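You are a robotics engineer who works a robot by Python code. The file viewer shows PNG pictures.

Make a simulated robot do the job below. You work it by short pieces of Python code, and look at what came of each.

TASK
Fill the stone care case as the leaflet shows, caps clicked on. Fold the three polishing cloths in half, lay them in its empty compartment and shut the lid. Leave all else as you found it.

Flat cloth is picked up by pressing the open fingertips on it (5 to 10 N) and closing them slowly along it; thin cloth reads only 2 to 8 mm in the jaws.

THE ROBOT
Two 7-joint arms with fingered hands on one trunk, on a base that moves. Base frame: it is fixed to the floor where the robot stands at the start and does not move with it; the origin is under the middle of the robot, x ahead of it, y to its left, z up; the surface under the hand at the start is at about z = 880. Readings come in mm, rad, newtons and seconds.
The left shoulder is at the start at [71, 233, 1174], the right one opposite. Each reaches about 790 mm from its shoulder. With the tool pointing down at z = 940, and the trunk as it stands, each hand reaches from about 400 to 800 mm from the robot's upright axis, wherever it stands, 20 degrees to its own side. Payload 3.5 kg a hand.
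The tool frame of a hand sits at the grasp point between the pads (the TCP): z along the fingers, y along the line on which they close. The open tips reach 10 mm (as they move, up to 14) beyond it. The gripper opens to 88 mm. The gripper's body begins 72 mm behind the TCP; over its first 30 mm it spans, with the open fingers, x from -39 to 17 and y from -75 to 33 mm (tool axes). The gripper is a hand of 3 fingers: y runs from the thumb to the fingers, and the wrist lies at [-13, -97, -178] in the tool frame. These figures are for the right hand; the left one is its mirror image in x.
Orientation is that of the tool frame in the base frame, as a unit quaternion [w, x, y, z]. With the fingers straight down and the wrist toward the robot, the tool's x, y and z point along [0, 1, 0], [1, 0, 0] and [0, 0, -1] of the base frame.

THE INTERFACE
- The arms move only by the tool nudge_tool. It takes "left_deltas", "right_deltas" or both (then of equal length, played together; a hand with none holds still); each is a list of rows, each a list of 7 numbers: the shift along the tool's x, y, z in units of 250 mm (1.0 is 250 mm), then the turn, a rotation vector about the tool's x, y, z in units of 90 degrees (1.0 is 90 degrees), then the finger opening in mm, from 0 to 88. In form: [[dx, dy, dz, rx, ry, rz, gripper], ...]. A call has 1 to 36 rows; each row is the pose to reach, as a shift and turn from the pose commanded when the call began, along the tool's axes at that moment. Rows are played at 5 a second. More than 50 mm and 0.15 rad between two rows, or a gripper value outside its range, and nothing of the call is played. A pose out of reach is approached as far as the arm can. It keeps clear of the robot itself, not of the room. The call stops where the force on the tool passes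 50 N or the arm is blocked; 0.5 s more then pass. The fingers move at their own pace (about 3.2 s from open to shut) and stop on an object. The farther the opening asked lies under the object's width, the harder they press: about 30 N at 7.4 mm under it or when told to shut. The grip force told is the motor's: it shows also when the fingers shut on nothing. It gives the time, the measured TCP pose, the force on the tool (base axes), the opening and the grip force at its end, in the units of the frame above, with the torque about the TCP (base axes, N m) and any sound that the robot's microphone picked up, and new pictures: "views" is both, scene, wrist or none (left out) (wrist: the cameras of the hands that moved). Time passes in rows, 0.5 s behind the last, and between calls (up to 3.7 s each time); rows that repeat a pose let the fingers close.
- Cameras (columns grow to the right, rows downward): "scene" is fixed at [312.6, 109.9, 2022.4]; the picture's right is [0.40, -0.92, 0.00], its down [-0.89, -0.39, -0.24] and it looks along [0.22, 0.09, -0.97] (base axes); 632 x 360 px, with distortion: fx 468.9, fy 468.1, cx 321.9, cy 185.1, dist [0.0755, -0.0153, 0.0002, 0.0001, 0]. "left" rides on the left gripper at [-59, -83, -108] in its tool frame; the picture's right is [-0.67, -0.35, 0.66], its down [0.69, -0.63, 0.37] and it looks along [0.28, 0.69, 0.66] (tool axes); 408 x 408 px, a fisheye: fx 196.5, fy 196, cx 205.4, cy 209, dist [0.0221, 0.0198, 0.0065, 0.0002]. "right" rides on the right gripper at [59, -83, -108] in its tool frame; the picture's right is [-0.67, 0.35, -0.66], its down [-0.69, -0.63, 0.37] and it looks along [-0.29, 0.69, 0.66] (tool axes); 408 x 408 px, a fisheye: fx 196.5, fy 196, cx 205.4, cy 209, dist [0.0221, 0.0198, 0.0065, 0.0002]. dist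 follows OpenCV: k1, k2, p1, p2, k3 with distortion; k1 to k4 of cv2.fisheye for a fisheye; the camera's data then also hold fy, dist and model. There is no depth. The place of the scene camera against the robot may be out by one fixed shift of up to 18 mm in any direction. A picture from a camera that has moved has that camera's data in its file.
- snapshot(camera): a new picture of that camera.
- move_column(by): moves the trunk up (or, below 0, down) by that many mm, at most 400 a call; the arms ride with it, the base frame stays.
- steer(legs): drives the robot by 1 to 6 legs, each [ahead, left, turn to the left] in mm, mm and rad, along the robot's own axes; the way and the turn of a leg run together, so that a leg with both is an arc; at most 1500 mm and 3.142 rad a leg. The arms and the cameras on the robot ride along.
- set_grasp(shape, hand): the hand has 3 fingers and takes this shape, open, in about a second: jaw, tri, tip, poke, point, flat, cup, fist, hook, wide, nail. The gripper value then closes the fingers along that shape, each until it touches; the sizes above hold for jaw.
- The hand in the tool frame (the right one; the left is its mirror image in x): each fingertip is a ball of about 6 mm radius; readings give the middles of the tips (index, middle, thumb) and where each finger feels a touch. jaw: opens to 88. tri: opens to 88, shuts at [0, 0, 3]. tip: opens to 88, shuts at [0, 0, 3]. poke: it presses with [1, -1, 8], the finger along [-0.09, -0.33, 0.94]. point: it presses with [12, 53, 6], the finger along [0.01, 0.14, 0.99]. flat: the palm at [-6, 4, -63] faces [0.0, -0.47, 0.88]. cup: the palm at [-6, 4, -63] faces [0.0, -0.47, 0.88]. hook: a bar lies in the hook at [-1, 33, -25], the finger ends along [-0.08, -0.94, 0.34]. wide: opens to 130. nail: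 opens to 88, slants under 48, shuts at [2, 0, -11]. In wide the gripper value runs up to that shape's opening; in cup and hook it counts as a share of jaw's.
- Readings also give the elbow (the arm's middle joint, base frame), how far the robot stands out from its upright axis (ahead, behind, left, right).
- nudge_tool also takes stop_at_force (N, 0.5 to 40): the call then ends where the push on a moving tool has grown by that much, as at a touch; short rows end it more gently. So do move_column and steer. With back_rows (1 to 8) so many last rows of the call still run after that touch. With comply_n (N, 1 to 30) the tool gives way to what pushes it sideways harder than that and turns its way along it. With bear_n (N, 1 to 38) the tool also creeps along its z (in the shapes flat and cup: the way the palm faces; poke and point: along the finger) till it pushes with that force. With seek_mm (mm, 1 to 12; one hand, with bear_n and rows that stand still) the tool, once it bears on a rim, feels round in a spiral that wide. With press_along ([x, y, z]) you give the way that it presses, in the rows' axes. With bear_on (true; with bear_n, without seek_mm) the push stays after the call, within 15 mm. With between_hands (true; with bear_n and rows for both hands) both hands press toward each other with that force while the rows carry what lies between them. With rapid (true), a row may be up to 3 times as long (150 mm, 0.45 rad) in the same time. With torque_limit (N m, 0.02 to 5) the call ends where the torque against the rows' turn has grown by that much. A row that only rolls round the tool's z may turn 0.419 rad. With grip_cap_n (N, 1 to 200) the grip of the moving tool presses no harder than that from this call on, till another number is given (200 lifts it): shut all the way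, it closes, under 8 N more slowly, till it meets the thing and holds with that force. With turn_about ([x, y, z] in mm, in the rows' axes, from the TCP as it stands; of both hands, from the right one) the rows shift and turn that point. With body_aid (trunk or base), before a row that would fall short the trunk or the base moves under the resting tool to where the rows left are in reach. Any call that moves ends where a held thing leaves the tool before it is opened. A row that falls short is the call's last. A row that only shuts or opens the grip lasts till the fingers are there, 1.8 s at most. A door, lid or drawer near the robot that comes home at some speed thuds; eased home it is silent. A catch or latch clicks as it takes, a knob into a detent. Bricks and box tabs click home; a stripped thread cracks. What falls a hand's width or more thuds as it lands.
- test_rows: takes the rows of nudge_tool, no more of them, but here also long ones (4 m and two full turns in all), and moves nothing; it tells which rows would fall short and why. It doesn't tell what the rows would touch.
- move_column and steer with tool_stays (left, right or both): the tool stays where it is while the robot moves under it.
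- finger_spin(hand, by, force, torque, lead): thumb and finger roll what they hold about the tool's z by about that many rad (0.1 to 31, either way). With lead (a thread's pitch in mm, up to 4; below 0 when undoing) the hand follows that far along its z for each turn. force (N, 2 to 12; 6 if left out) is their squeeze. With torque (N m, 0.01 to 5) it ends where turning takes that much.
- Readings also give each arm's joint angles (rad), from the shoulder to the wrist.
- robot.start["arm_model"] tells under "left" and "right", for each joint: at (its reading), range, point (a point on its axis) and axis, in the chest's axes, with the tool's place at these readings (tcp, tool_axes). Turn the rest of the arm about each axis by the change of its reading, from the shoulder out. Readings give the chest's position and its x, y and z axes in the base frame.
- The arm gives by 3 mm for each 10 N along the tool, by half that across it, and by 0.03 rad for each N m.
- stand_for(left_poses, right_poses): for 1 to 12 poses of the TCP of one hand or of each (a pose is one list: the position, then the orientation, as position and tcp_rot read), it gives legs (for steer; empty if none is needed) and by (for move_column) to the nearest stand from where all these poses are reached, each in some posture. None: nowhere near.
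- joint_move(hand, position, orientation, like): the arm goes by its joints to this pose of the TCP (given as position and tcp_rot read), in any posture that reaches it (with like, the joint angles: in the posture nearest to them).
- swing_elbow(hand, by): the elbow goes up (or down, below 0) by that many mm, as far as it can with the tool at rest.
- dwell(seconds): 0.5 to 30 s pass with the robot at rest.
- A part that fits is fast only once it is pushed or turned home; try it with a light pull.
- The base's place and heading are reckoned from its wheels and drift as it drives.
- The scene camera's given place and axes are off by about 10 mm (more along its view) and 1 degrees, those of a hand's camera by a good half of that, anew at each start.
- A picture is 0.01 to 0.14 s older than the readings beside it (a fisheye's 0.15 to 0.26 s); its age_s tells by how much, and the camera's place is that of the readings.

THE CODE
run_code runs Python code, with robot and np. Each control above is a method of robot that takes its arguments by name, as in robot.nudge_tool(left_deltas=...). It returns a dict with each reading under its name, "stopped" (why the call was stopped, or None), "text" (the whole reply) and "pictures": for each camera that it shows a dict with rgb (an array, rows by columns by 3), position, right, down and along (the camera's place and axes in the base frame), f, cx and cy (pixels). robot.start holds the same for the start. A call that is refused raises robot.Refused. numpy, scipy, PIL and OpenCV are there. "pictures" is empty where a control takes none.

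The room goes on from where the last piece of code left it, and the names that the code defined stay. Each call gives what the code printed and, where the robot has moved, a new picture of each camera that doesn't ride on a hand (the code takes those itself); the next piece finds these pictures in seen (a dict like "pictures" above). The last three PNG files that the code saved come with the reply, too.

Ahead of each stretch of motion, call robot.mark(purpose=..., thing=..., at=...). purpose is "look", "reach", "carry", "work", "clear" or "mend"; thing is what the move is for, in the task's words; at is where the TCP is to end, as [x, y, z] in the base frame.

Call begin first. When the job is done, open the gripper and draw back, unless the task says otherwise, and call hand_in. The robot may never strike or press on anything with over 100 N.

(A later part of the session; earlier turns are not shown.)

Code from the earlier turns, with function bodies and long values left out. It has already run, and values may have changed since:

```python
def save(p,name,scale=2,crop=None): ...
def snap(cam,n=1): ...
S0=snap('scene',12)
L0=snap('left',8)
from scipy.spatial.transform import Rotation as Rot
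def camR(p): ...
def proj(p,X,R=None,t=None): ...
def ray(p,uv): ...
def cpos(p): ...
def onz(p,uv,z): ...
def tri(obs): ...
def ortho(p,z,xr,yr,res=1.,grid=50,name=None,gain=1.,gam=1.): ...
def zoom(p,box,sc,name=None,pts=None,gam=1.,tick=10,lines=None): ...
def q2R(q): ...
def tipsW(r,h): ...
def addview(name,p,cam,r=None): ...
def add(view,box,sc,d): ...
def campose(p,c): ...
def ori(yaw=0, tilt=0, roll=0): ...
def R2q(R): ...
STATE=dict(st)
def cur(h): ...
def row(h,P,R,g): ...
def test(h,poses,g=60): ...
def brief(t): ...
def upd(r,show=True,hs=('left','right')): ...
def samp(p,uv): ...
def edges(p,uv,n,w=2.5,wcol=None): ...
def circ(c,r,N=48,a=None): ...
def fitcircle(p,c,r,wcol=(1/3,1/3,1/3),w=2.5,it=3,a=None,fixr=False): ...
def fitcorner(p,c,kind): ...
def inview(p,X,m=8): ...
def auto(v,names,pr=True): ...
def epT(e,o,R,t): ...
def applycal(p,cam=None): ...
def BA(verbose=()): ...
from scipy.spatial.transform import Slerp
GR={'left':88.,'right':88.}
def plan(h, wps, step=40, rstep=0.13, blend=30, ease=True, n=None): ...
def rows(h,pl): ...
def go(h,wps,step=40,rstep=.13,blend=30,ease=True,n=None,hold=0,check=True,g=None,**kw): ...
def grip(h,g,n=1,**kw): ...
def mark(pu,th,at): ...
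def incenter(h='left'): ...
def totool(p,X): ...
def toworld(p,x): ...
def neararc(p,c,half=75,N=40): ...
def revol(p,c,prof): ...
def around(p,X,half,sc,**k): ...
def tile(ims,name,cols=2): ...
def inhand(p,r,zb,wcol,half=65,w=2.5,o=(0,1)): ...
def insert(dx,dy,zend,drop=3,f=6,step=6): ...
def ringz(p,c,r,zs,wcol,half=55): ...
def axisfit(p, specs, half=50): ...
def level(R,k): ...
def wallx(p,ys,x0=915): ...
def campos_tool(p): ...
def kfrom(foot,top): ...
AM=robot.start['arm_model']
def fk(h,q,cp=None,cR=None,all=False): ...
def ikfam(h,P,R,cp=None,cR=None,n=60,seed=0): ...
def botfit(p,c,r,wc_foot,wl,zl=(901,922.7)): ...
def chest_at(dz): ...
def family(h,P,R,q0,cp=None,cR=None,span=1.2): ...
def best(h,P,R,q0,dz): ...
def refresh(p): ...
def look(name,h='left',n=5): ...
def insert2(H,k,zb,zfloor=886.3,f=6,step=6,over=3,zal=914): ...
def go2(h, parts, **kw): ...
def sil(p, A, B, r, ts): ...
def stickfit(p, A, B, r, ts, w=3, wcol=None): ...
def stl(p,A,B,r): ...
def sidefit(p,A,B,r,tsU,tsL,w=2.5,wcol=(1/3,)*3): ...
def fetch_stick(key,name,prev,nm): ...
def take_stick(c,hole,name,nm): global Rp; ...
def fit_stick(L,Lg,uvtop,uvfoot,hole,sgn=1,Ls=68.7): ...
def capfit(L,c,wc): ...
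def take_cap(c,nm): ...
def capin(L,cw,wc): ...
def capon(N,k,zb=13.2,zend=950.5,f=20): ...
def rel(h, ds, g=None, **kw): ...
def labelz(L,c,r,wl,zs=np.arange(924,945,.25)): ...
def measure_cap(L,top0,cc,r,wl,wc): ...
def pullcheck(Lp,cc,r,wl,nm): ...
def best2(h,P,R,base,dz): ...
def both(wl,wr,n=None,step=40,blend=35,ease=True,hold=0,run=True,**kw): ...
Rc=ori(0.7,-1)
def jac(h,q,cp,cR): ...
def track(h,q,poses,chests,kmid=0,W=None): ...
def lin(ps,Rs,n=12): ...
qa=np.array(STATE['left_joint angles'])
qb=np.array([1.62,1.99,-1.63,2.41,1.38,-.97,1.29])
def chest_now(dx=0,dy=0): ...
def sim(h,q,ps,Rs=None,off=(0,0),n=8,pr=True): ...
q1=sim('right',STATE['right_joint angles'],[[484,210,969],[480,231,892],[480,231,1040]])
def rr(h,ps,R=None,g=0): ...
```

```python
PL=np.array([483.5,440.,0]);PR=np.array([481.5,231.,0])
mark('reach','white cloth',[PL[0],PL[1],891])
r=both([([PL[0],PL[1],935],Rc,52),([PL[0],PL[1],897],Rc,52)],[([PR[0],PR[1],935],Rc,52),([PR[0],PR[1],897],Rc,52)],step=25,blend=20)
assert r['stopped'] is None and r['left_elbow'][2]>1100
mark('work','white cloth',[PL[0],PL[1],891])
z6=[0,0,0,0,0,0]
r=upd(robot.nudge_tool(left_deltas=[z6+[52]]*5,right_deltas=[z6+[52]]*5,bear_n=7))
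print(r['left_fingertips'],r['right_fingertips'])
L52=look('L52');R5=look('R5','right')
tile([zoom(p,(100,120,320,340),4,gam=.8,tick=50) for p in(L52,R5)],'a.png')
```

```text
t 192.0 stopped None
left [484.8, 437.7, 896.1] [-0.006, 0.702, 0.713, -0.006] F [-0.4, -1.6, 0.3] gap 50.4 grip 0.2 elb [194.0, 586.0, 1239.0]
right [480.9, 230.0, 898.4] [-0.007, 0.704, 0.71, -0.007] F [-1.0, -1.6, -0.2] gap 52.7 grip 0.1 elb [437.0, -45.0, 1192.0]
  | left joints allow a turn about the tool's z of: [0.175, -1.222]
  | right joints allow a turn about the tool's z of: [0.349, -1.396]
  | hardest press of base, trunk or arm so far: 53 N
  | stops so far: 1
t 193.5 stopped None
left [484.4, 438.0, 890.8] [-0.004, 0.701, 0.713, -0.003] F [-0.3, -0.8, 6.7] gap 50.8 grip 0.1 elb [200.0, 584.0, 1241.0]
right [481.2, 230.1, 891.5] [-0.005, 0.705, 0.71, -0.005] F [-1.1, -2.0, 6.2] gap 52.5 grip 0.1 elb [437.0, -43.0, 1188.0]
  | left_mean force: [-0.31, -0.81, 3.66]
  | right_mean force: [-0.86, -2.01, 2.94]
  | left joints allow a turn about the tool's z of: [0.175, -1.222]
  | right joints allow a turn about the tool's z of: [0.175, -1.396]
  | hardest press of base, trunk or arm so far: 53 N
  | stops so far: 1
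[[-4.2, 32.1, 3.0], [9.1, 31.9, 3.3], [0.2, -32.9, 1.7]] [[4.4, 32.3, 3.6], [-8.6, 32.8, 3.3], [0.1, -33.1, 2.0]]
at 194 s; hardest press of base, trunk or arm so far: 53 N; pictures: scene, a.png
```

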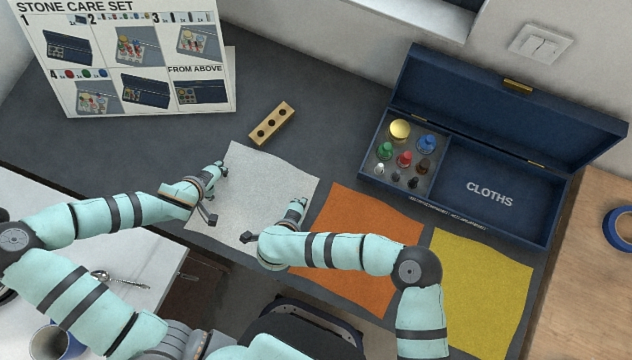

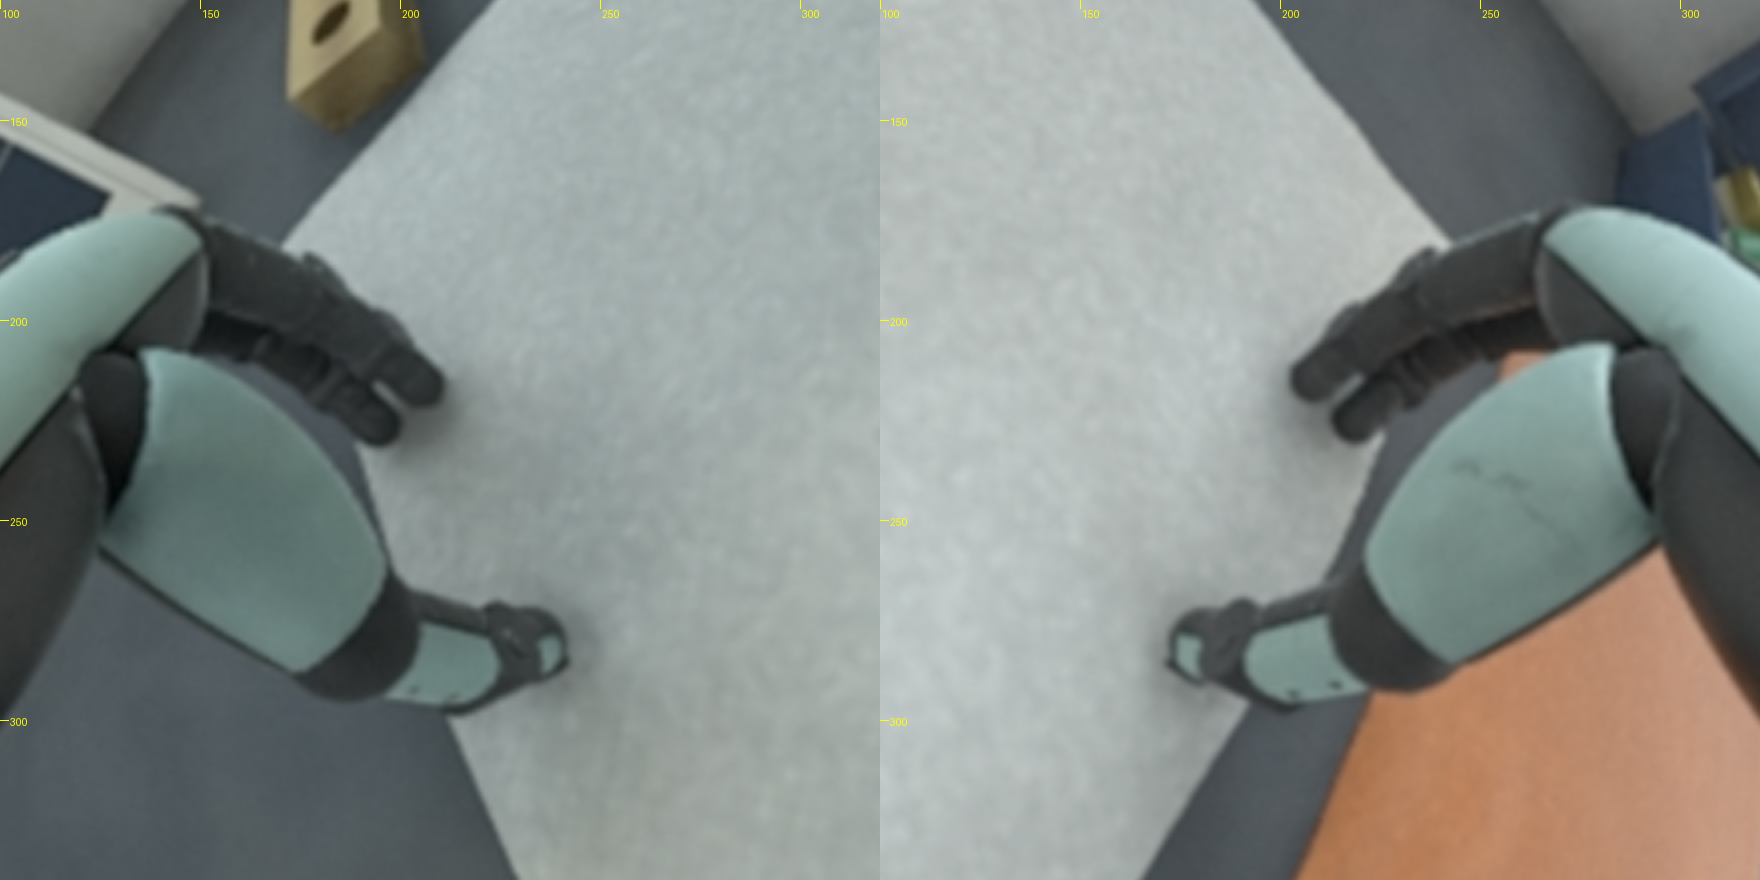

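```python
seq=[47,42,37,32,27,22,17,13,0,0,0,0,0]
r=upd(robot.nudge_tool(left_deltas=[z6+[g] for g in seq],right_deltas=[z6+[g] for g in seq],bear_n=7,grip_cap_n=25));GR['left']=GR['right']=0
print(r['left_fingertips'],r['right_fingertips'])
L53=look('L53');R6=look('R6','right')
tile([zoom(p,(0,0,408,408),2.2,gam=.9,tick=50) for p in(L53,R6)],'a.png')
tile([ortho(p,878.2,(320,640),(180,500),.4,25,gam=.9) for p in(L53,R6)],'b.png')
```

```text
t 195.0 stopped stopped in row 3 (right hand): the held thing left the tool; the commanded pose is now the measured one
left [484.0, 437.9, 891.1] [-0.004, 0.702, 0.713, -0.003] F [-2.5, 0.7, 6.8] gap 33.8 grip 0.0 elb [199.0, 584.0, 1241.0]
right [481.9, 230.5, 891.9] [-0.003, 0.704, 0.71, -0.004] F [-2.2, -2.1, 3.4] gap 34.9 grip 0.0 elb [437.0, -43.0, 1188.0]
  | left_mean force: [1.64, -1.07, 5.23]
  | right_mean force: [1.03, -2.11, 6.95]
  | left joints allow a turn about the tool's z of: [0.175, -1.222]
  | right joints allow a turn about the tool's z of: [0.175, -1.396]
  | hardest press of base, trunk or arm so far: 53 N
  | stops so far: 1
  | stopped in row 3 (right hand): the held thing left the tool; the commanded pose is now the measured one
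[[-4.8, 24.9, 4.0], [9.2, 21.7, 3.1], [-0.2, -23.7, 2.4]] [[5.0, 23.4, 3.0], [-9.4, 24.4, 2.4], [-0.4, -25.7, 2.0]]
at 195 s; hardest press of base, trunk or arm so far: 53 N; pictures: scene, a.png, b.png
```

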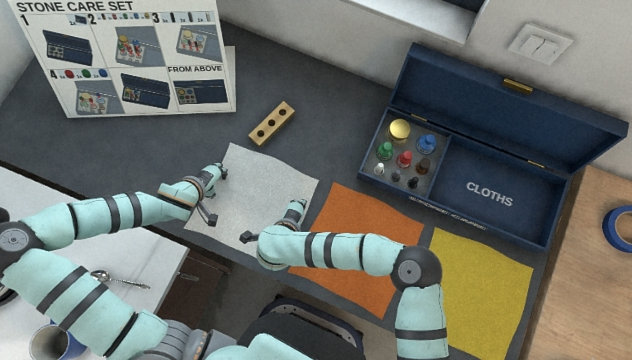

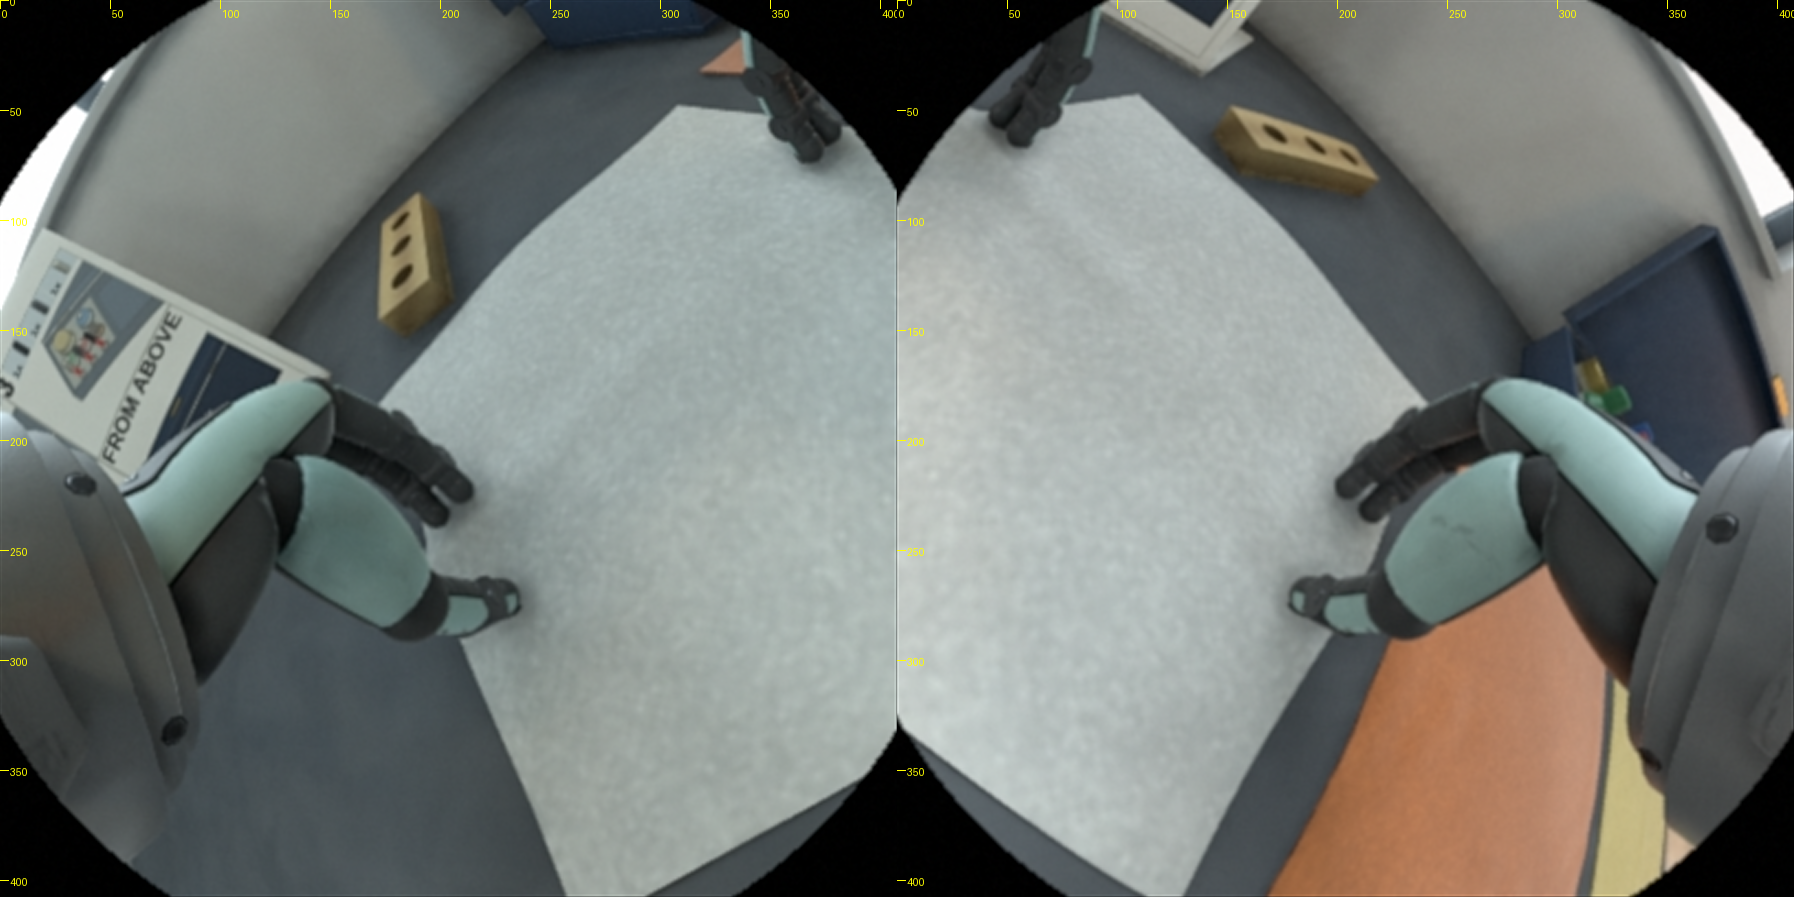

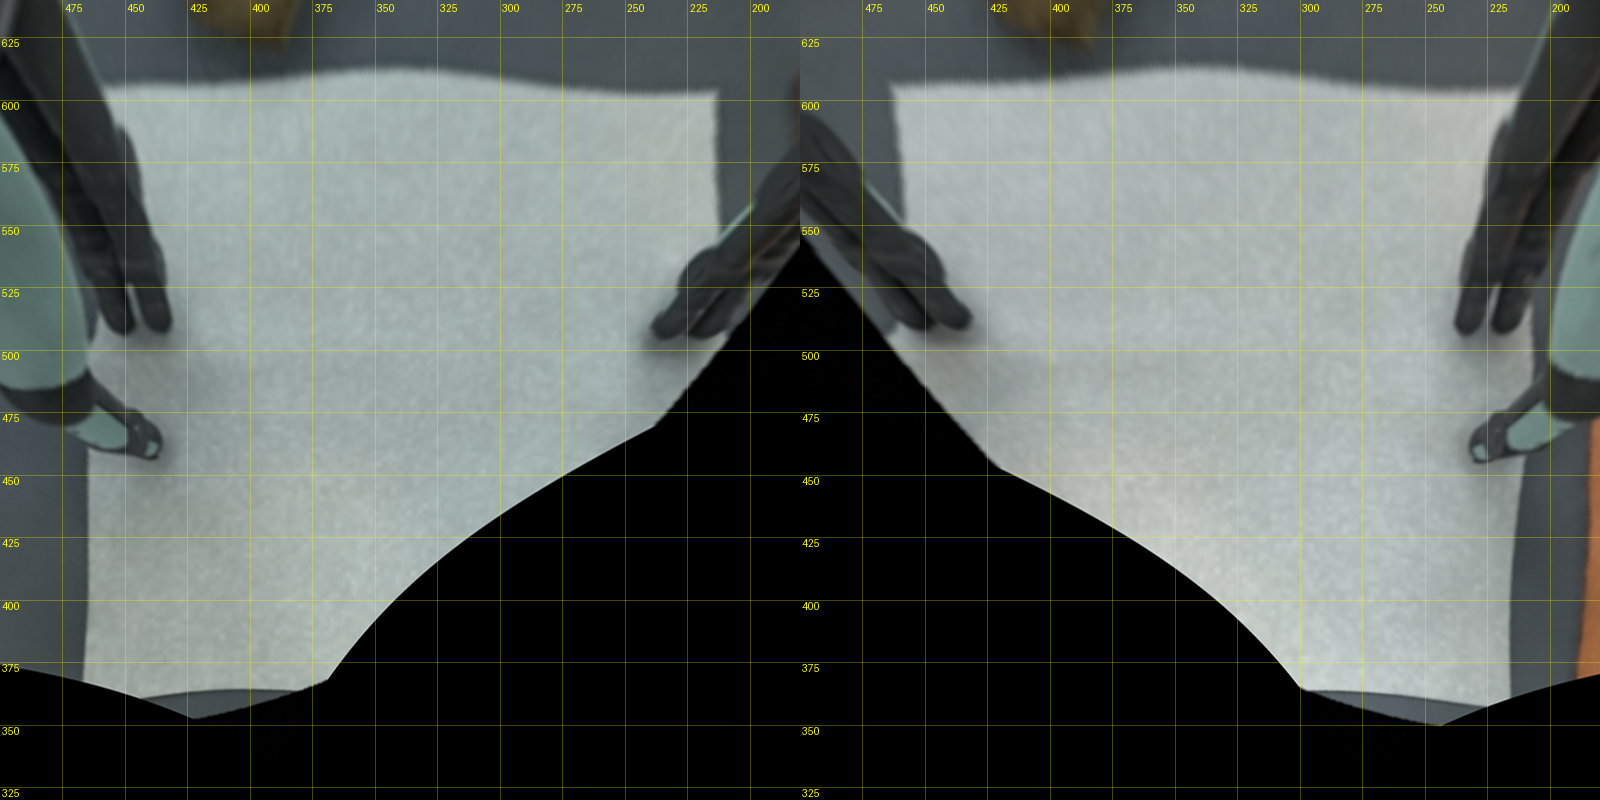

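```python
seq=[34,34,34,27,20,13,0,0,0,0,0]
r=upd(robot.nudge_tool(left_deltas=[z6+[g] for g in seq],right_deltas=[z6+[g] for g in seq],bear_n=8,grip_cap_n=25))
print(r['left_fingertips'],r['right_fingertips'])
L53=look('L53');R6=look('R6','right')
tile([zoom(p,(0,0,408,408),2.2,gam=.9,tick=50) for p in(L53,R6)],'a.png')
tile([ortho(p,878.2,(320,640),(180,500),.4,25,gam=.9) for p in(L53,R6)],'b.png')
```

```text
t 196.8 stopped stopped in row 4 (left hand): the held thing left the tool; the commanded pose is now the measured one
left [483.5, 437.8, 890.6] [-0.003, 0.702, 0.713, -0.004] F [-4.7, 0.4, 7.1] gap 25.0 grip 0.0 elb [200.0, 584.0, 1241.0]
right [482.3, 230.5, 892.6] [-0.002, 0.705, 0.71, -0.003] F [-1.8, -2.7, 0.5] gap 17.4 grip 18.8 elb [436.0, -42.0, 1189.0]
  | left_mean force: [-0.47, 0.21, 6.58]
  | right_mean force: [0.32, -4.42, 7.18]
  | left joints allow a turn about the tool's z of: [0.175, -1.222]
  | right joints allow a turn about the tool's z of: [0.175, -1.396]
  | hardest press of base, trunk or arm so far: 53 N
  | stops so far: 1
  | stopped in row 4 (left hand): the held thing left the tool; the commanded pose is now the measured one
[[-5.4, 19.8, 2.7], [9.0, 17.8, 3.1], [0.4, -22.3, 2.4]] [[3.9, 9.3, 0.9], [-8.8, 10.1, 0.7], [0.8, -2.8, -2.0]]
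at 197 s; hardest press of base, trunk or arm so far: 53 N; pictures: scene, a.png, b.png
```

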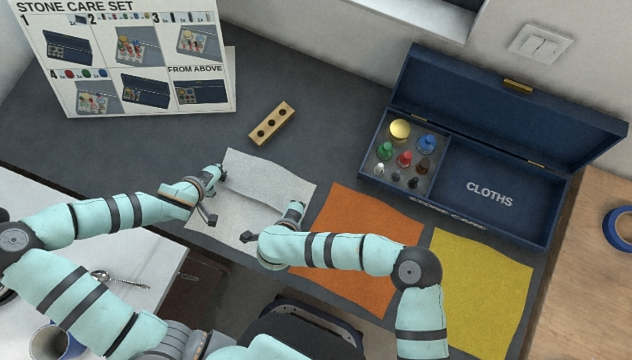

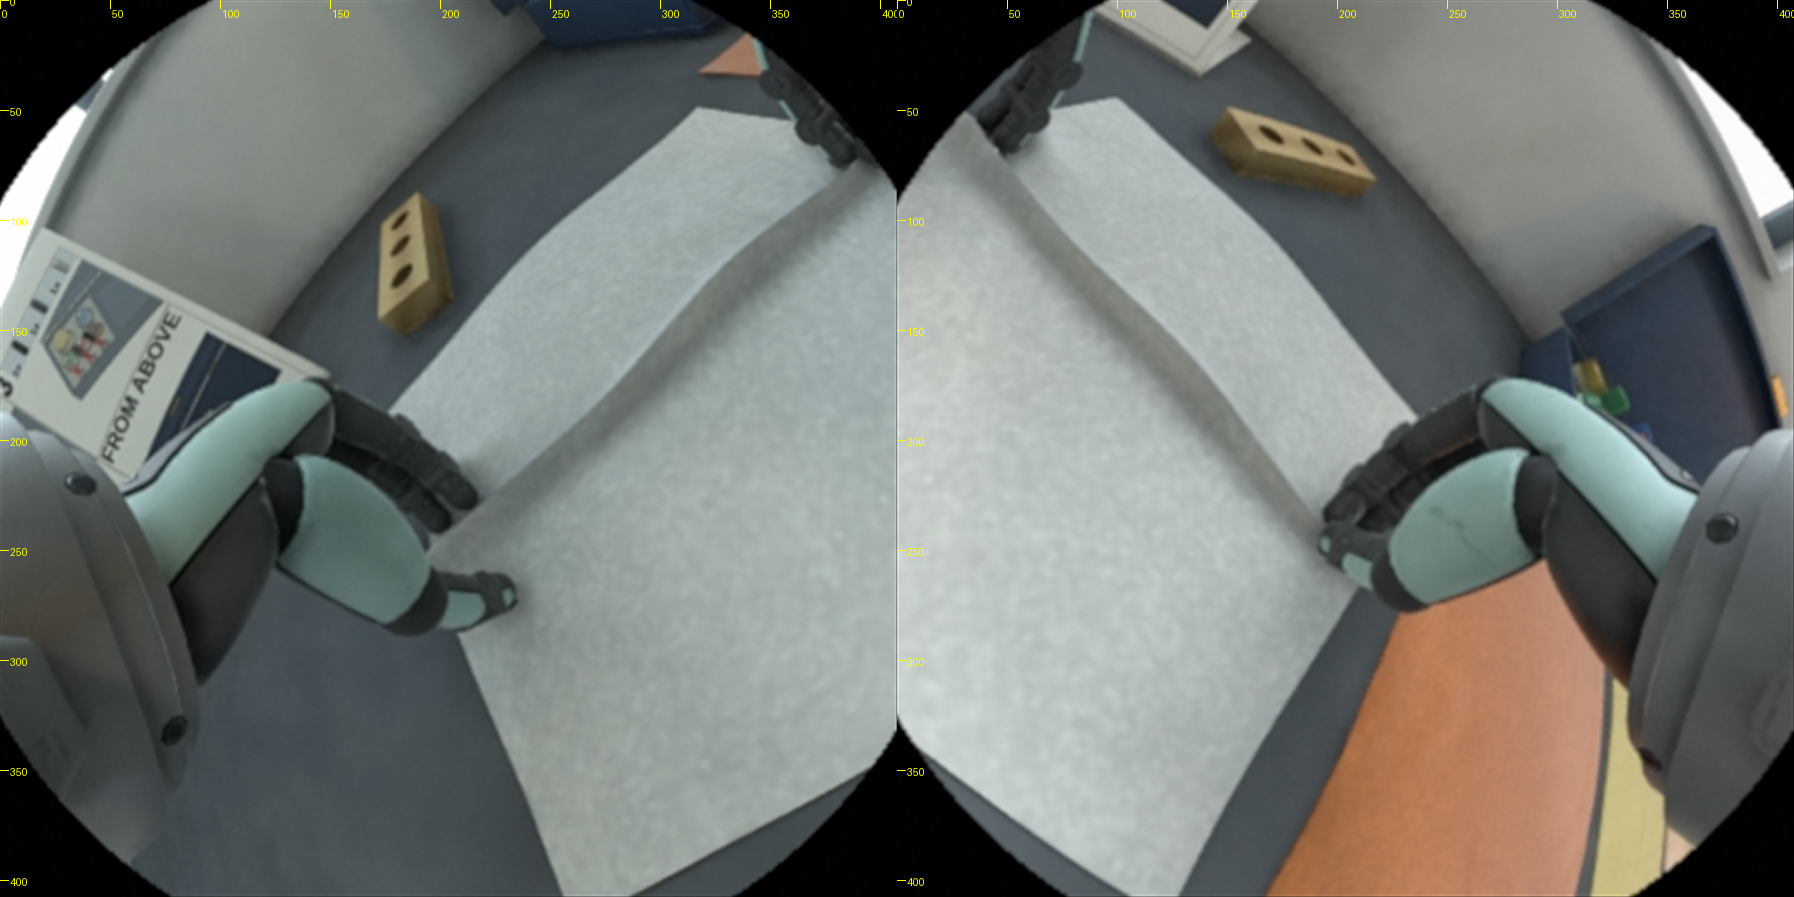

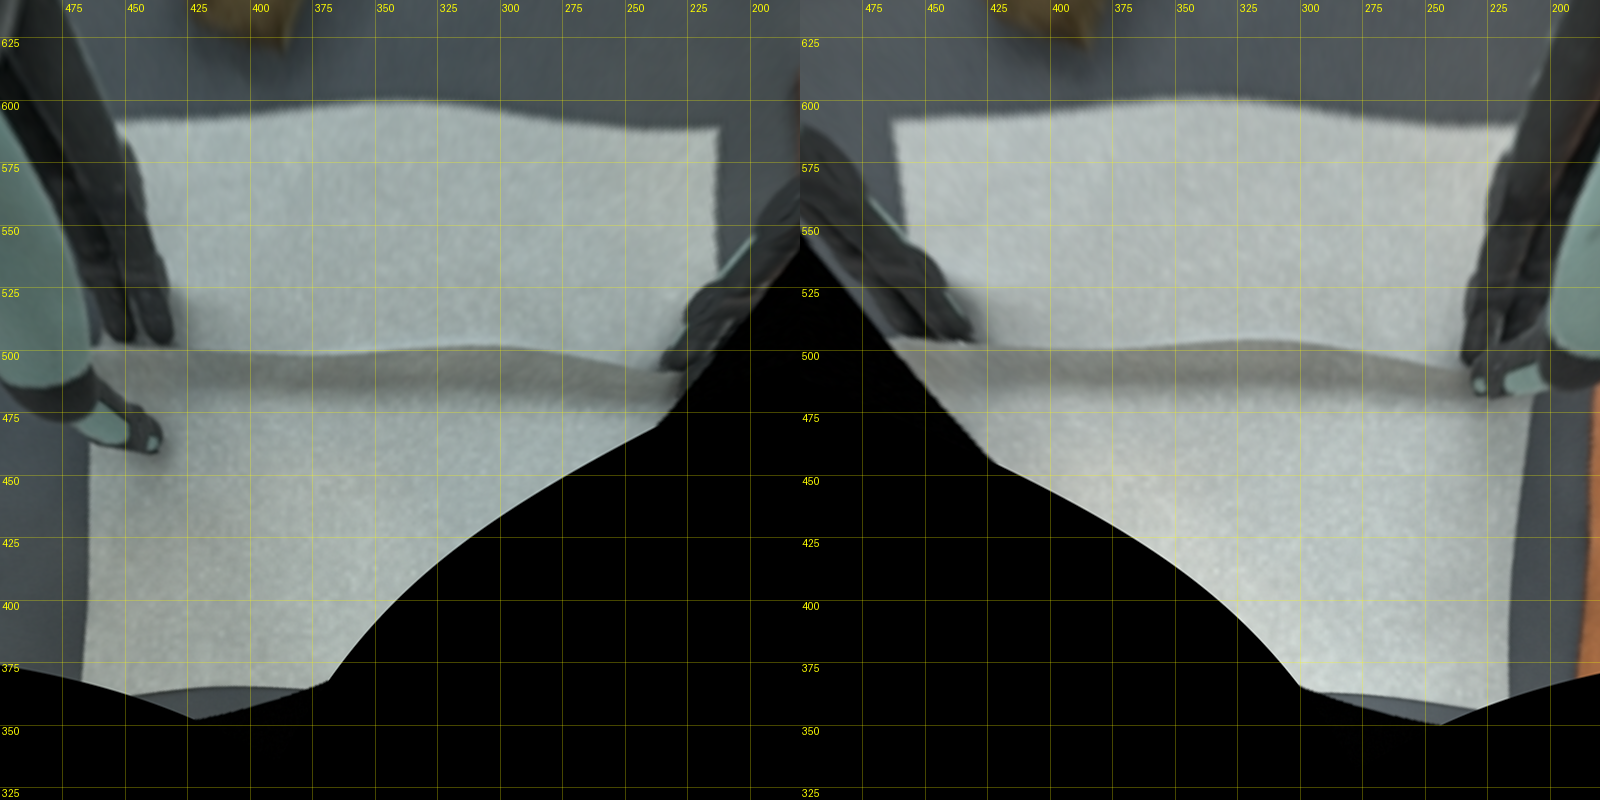

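```python
def relrows(h,ds,gs):
    p,R=cur(h);return [list(R.T@np.array(d,float)/250)+[0,0,0,float(g)] for d,g in zip(ds,gs)]
dl=888-STATE['left_position'][2];dr=888.5-STATE['right_position'][2]
xs=[0,0,0,-4,-8,-12,-16,-20,-24,-24];gs=[25]*10
ra=relrows('left',[[x,0,dl] for x in xs],gs);rb=relrows('right',[[x,0,dr] for x in xs],gs)
t=robot.test_rows(left_deltas=ra,right_deltas=rb)['text'];print(brief(t));assert t.startswith('every')
r=upd(robot.nudge_tool(left_deltas=ra,right_deltas=rb));GR['left']=GR['right']=25
print(r['left_fingertips'],r['right_fingertips'])
L54=look('L54');R7=look('R7','right')
tile([zoom(p,(0,0,408,408),2.2,gam=.9,tick=50) for p in(L54,R7)],'a.png')
tile([ortho(p,878.2,(320,640),(180,500),.4,25,gam=.9) for p in(L54,R7)],'b.png')
```

```text
every row is in reach
t 199.8 stopped stopped in row 9 (right hand): the held thing left the tool; the commanded pose is now the measured one
left [465.8, 438.4, 891.1] [0.0, 0.703, 0.711, 0.002] F [-0.2, -1.1, 1.2] gap 23.3 grip 0.1 elb [173.0, 594.0, 1225.0]
right [460.7, 231.5, 892.2] [-0.001, 0.705, 0.71, -0.001] F [-3.5, -3.2, 5.1] gap 26.5 grip 0.0 elb [432.0, -35.0, 1193.0]
  | left joints allow a turn about the tool's z of: [0.175, -1.047]
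  | right joints allow a turn about the tool's z of: [0.175, -1.396]
  | hardest press of base, trunk or arm so far: 53 N
  | stops so far: 1
  | stopped in row 9 (right hand): the held thing left the tool; the commanded pose is now the measured one
[[-4.6, 18.3, 2.9], [9.1, 12.9, 3.0], [1.3, -18.8, 2.3]] [[5.2, 21.1, 3.5], [-8.6, 18.0, 4.4], [0.2, -25.4, 3.9]]
at 201 s; hardest press of base, trunk or arm so far: 53 N; pictures: scene, a.png, b.png
```

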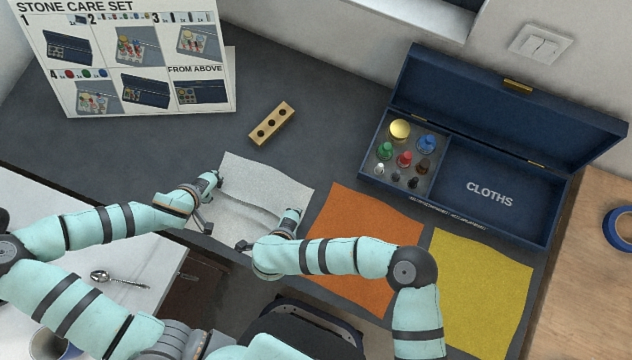

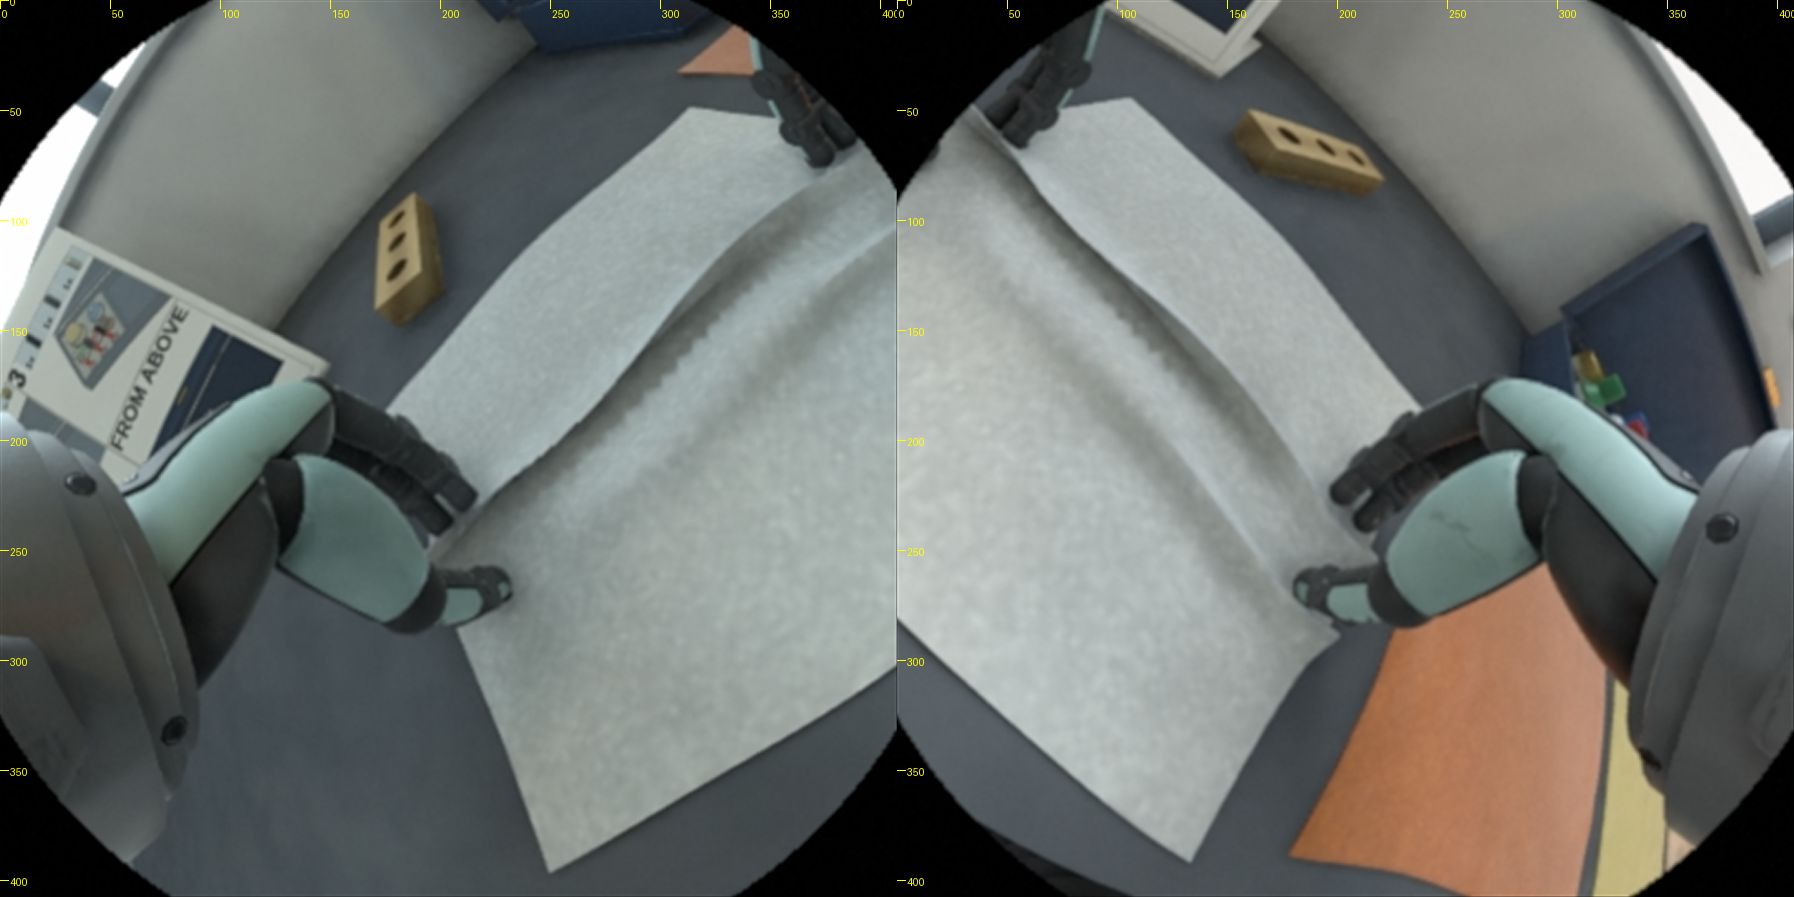

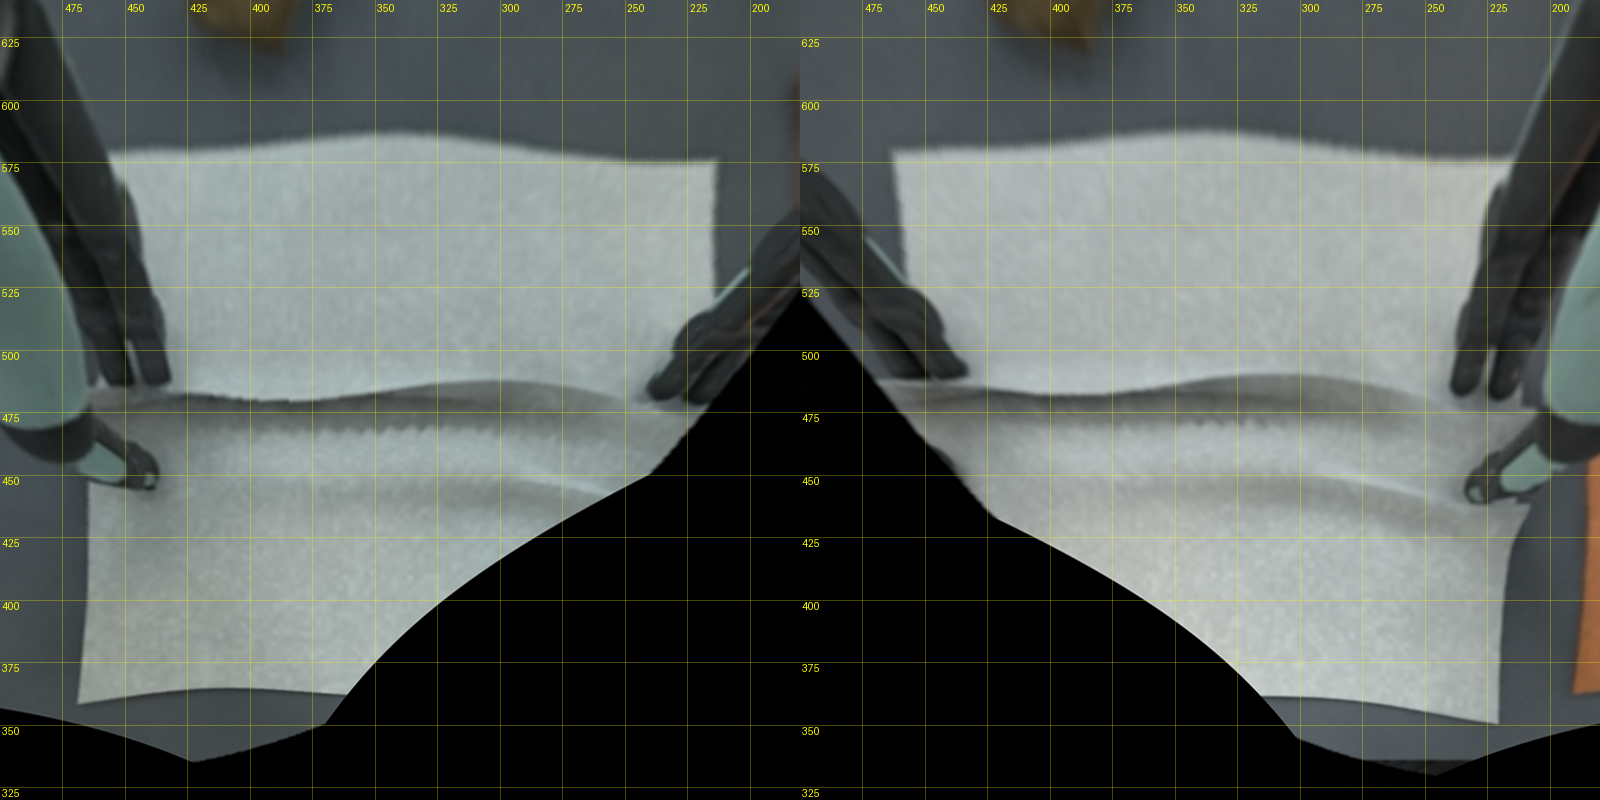

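```python
Rc=ori(.7,2)
def pressrows(h,z,gs,R=None):
    p,R0_=cur(h);return [row(h,[p[0],p[1],z],Rc if R is None else R,g) for g in gs]
gs=[25,25,0,0,0,0]
r=upd(robot.nudge_tool(left_deltas=pressrows('left',888.5,gs),right_deltas=pressrows('right',889,gs),grip_cap_n=25));GR['left']=GR['right']=0
print(r['left_fingertips'],r['right_fingertips'])
L55=look('L55');R8=look('R8','right')
tile([zoom(p,(100,130,310,340),4.2,gam=.9,tick=50) for p in(L55,R8)],'a.png')
tile([ortho(p,878.2,(320,640),(180,500),.4,25,gam=.9) for p in(L55,R8)],'b.png')
```

```text
t 207.1 stopped None
left [466.7, 437.8, 891.4] [0.013, 0.703, 0.711, 0.014] F [-0.3, -0.9, 8.8] gap 0.0 grip 25.2 elb [171.0, 595.0, 1223.0]
right [461.9, 231.6, 891.6] [0.01, 0.703, 0.711, 0.012] F [-0.5, -0.3, 8.0] gap 26.9 grip 0.1 elb [429.0, -30.0, 1201.0]
  | left_mean force: [-0.28, -0.88, 8.12]
  | right_mean force: [-1.06, -0.34, 9.23]
  | left joints allow a turn about the tool's z of: [0.175, -1.047]
  | right joints allow a turn about the tool's z of: [0.0, -1.396]
  | hardest press of base, trunk or arm so far: 53 N
  | stops so far: 1
[[-4.1, -7.5, 0.2], [10.3, 2.3, 3.0], [2.6, -7.9, 0.3]] [[4.5, 19.2, 3.1], [-9.2, 17.9, 2.7], [-0.4, -18.6, 2.0]]
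at 207 s; hardest press of base, trunk or arm so far: 53 N; pictures: scene, a.png, b.png
```

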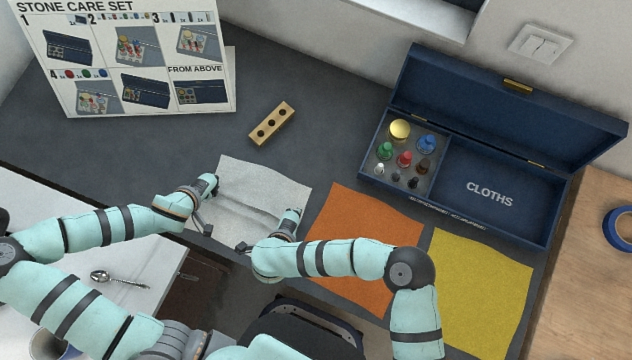

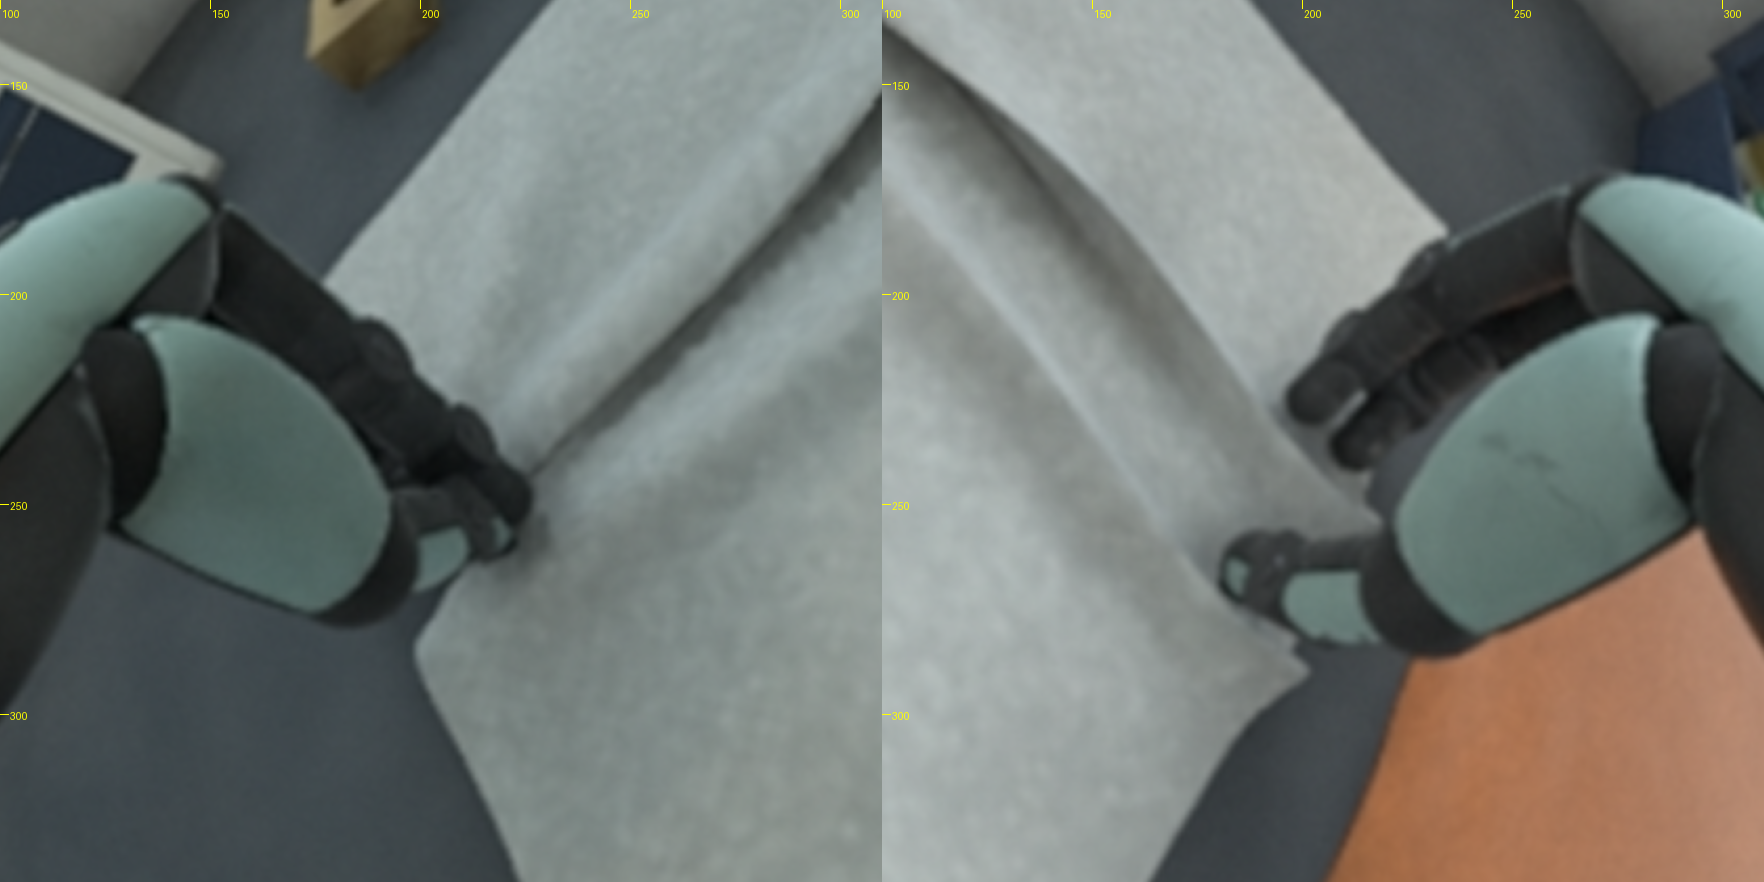

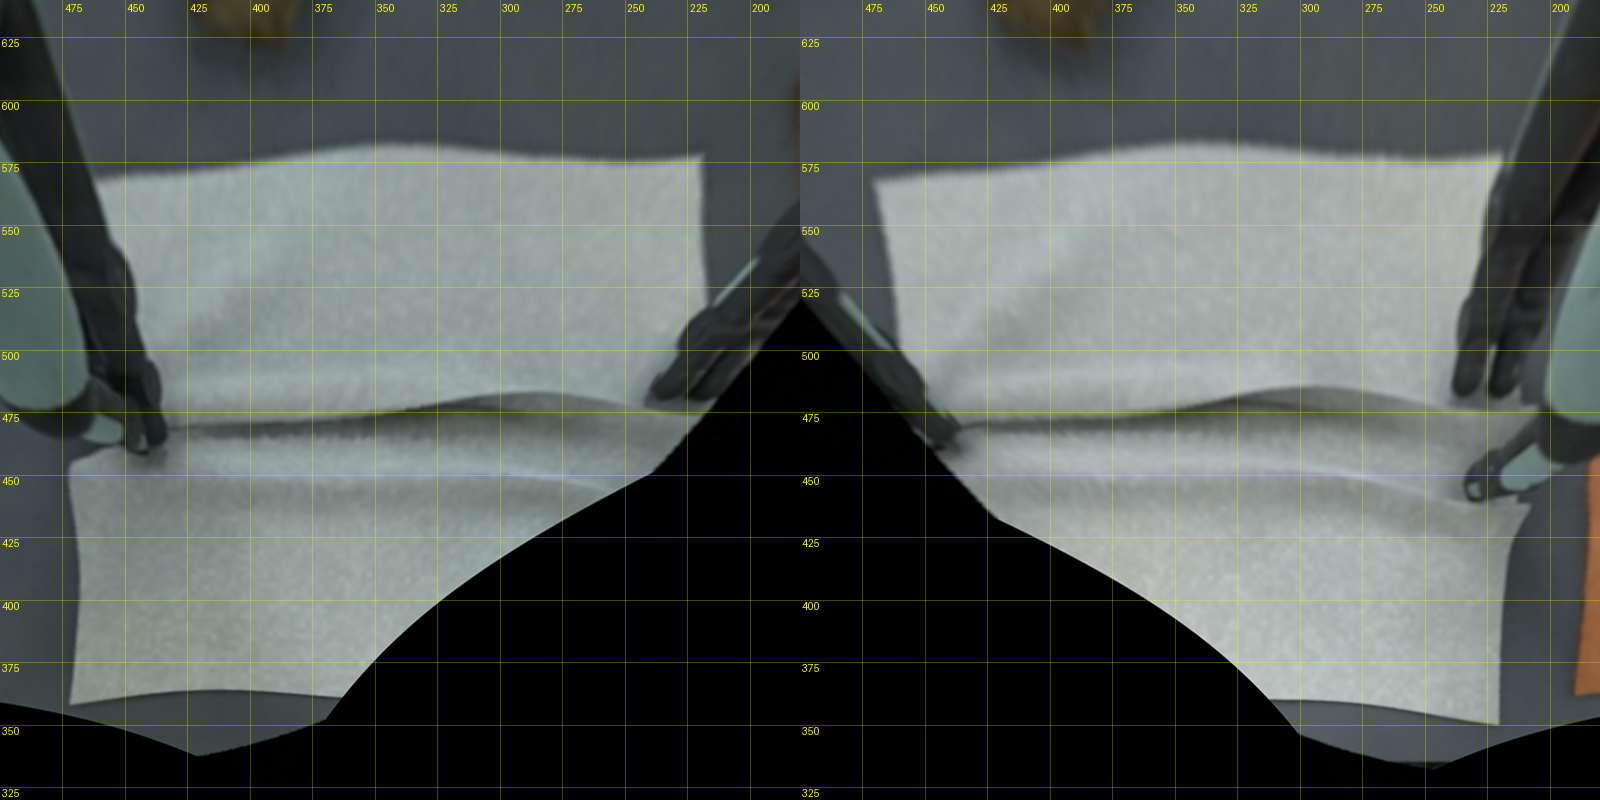

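```python
seq=[31,31,24,18,12,0,0,0,0]
r=upd(robot.nudge_tool(right_deltas=[z6+[g] for g in seq],bear_n=6,grip_cap_n=200))
print(r['left_fingertips'],r['right_fingertips'])
L55=look('L55');R8=look('R8','right')
tile([zoom(p,(100,130,310,340),4.2,gam=.9,tick=50) for p in(L55,R8)],'a.png')
tile([ortho(p,878.2,(320,640),(180,500),.4,25,gam=.9) for p in(L55,R8)],'b.png')
```

```text
t 210.4 stopped None
left [466.6, 437.8, 891.5] [0.013, 0.703, 0.711, 0.014] F [0.1, -0.8, 8.6] gap 0.0 grip 25.0 elb [171.0, 595.0, 1223.0]
right [461.2, 231.3, 890.1] [0.013, 0.701, 0.713, 0.014] F [-2.8, -2.6, 6.1] gap 4.6 grip 30.0 elb [428.0, -28.0, 1200.0]
  | left_mean force: [-0.4, -0.76, 8.87]
  | right_mean force: [-1.79, -2.65, 5.5]
  | right joints allow a turn about the tool's z of: [0.0, -1.396]
  | hardest press of base, trunk or arm so far: 53 N
  | stops so far: 1
[[-4.1, -7.5, 0.2], [10.3, 2.0, 3.2], [2.6, -7.9, 0.3]] [[4.9, 8.0, 1.9], [-10.5, 3.9, 0.0], [0.7, -1.7, 0.0]]
at 210 s; hardest press of base, trunk or arm so far: 53 N; pictures: scene, a.png, b.png
```

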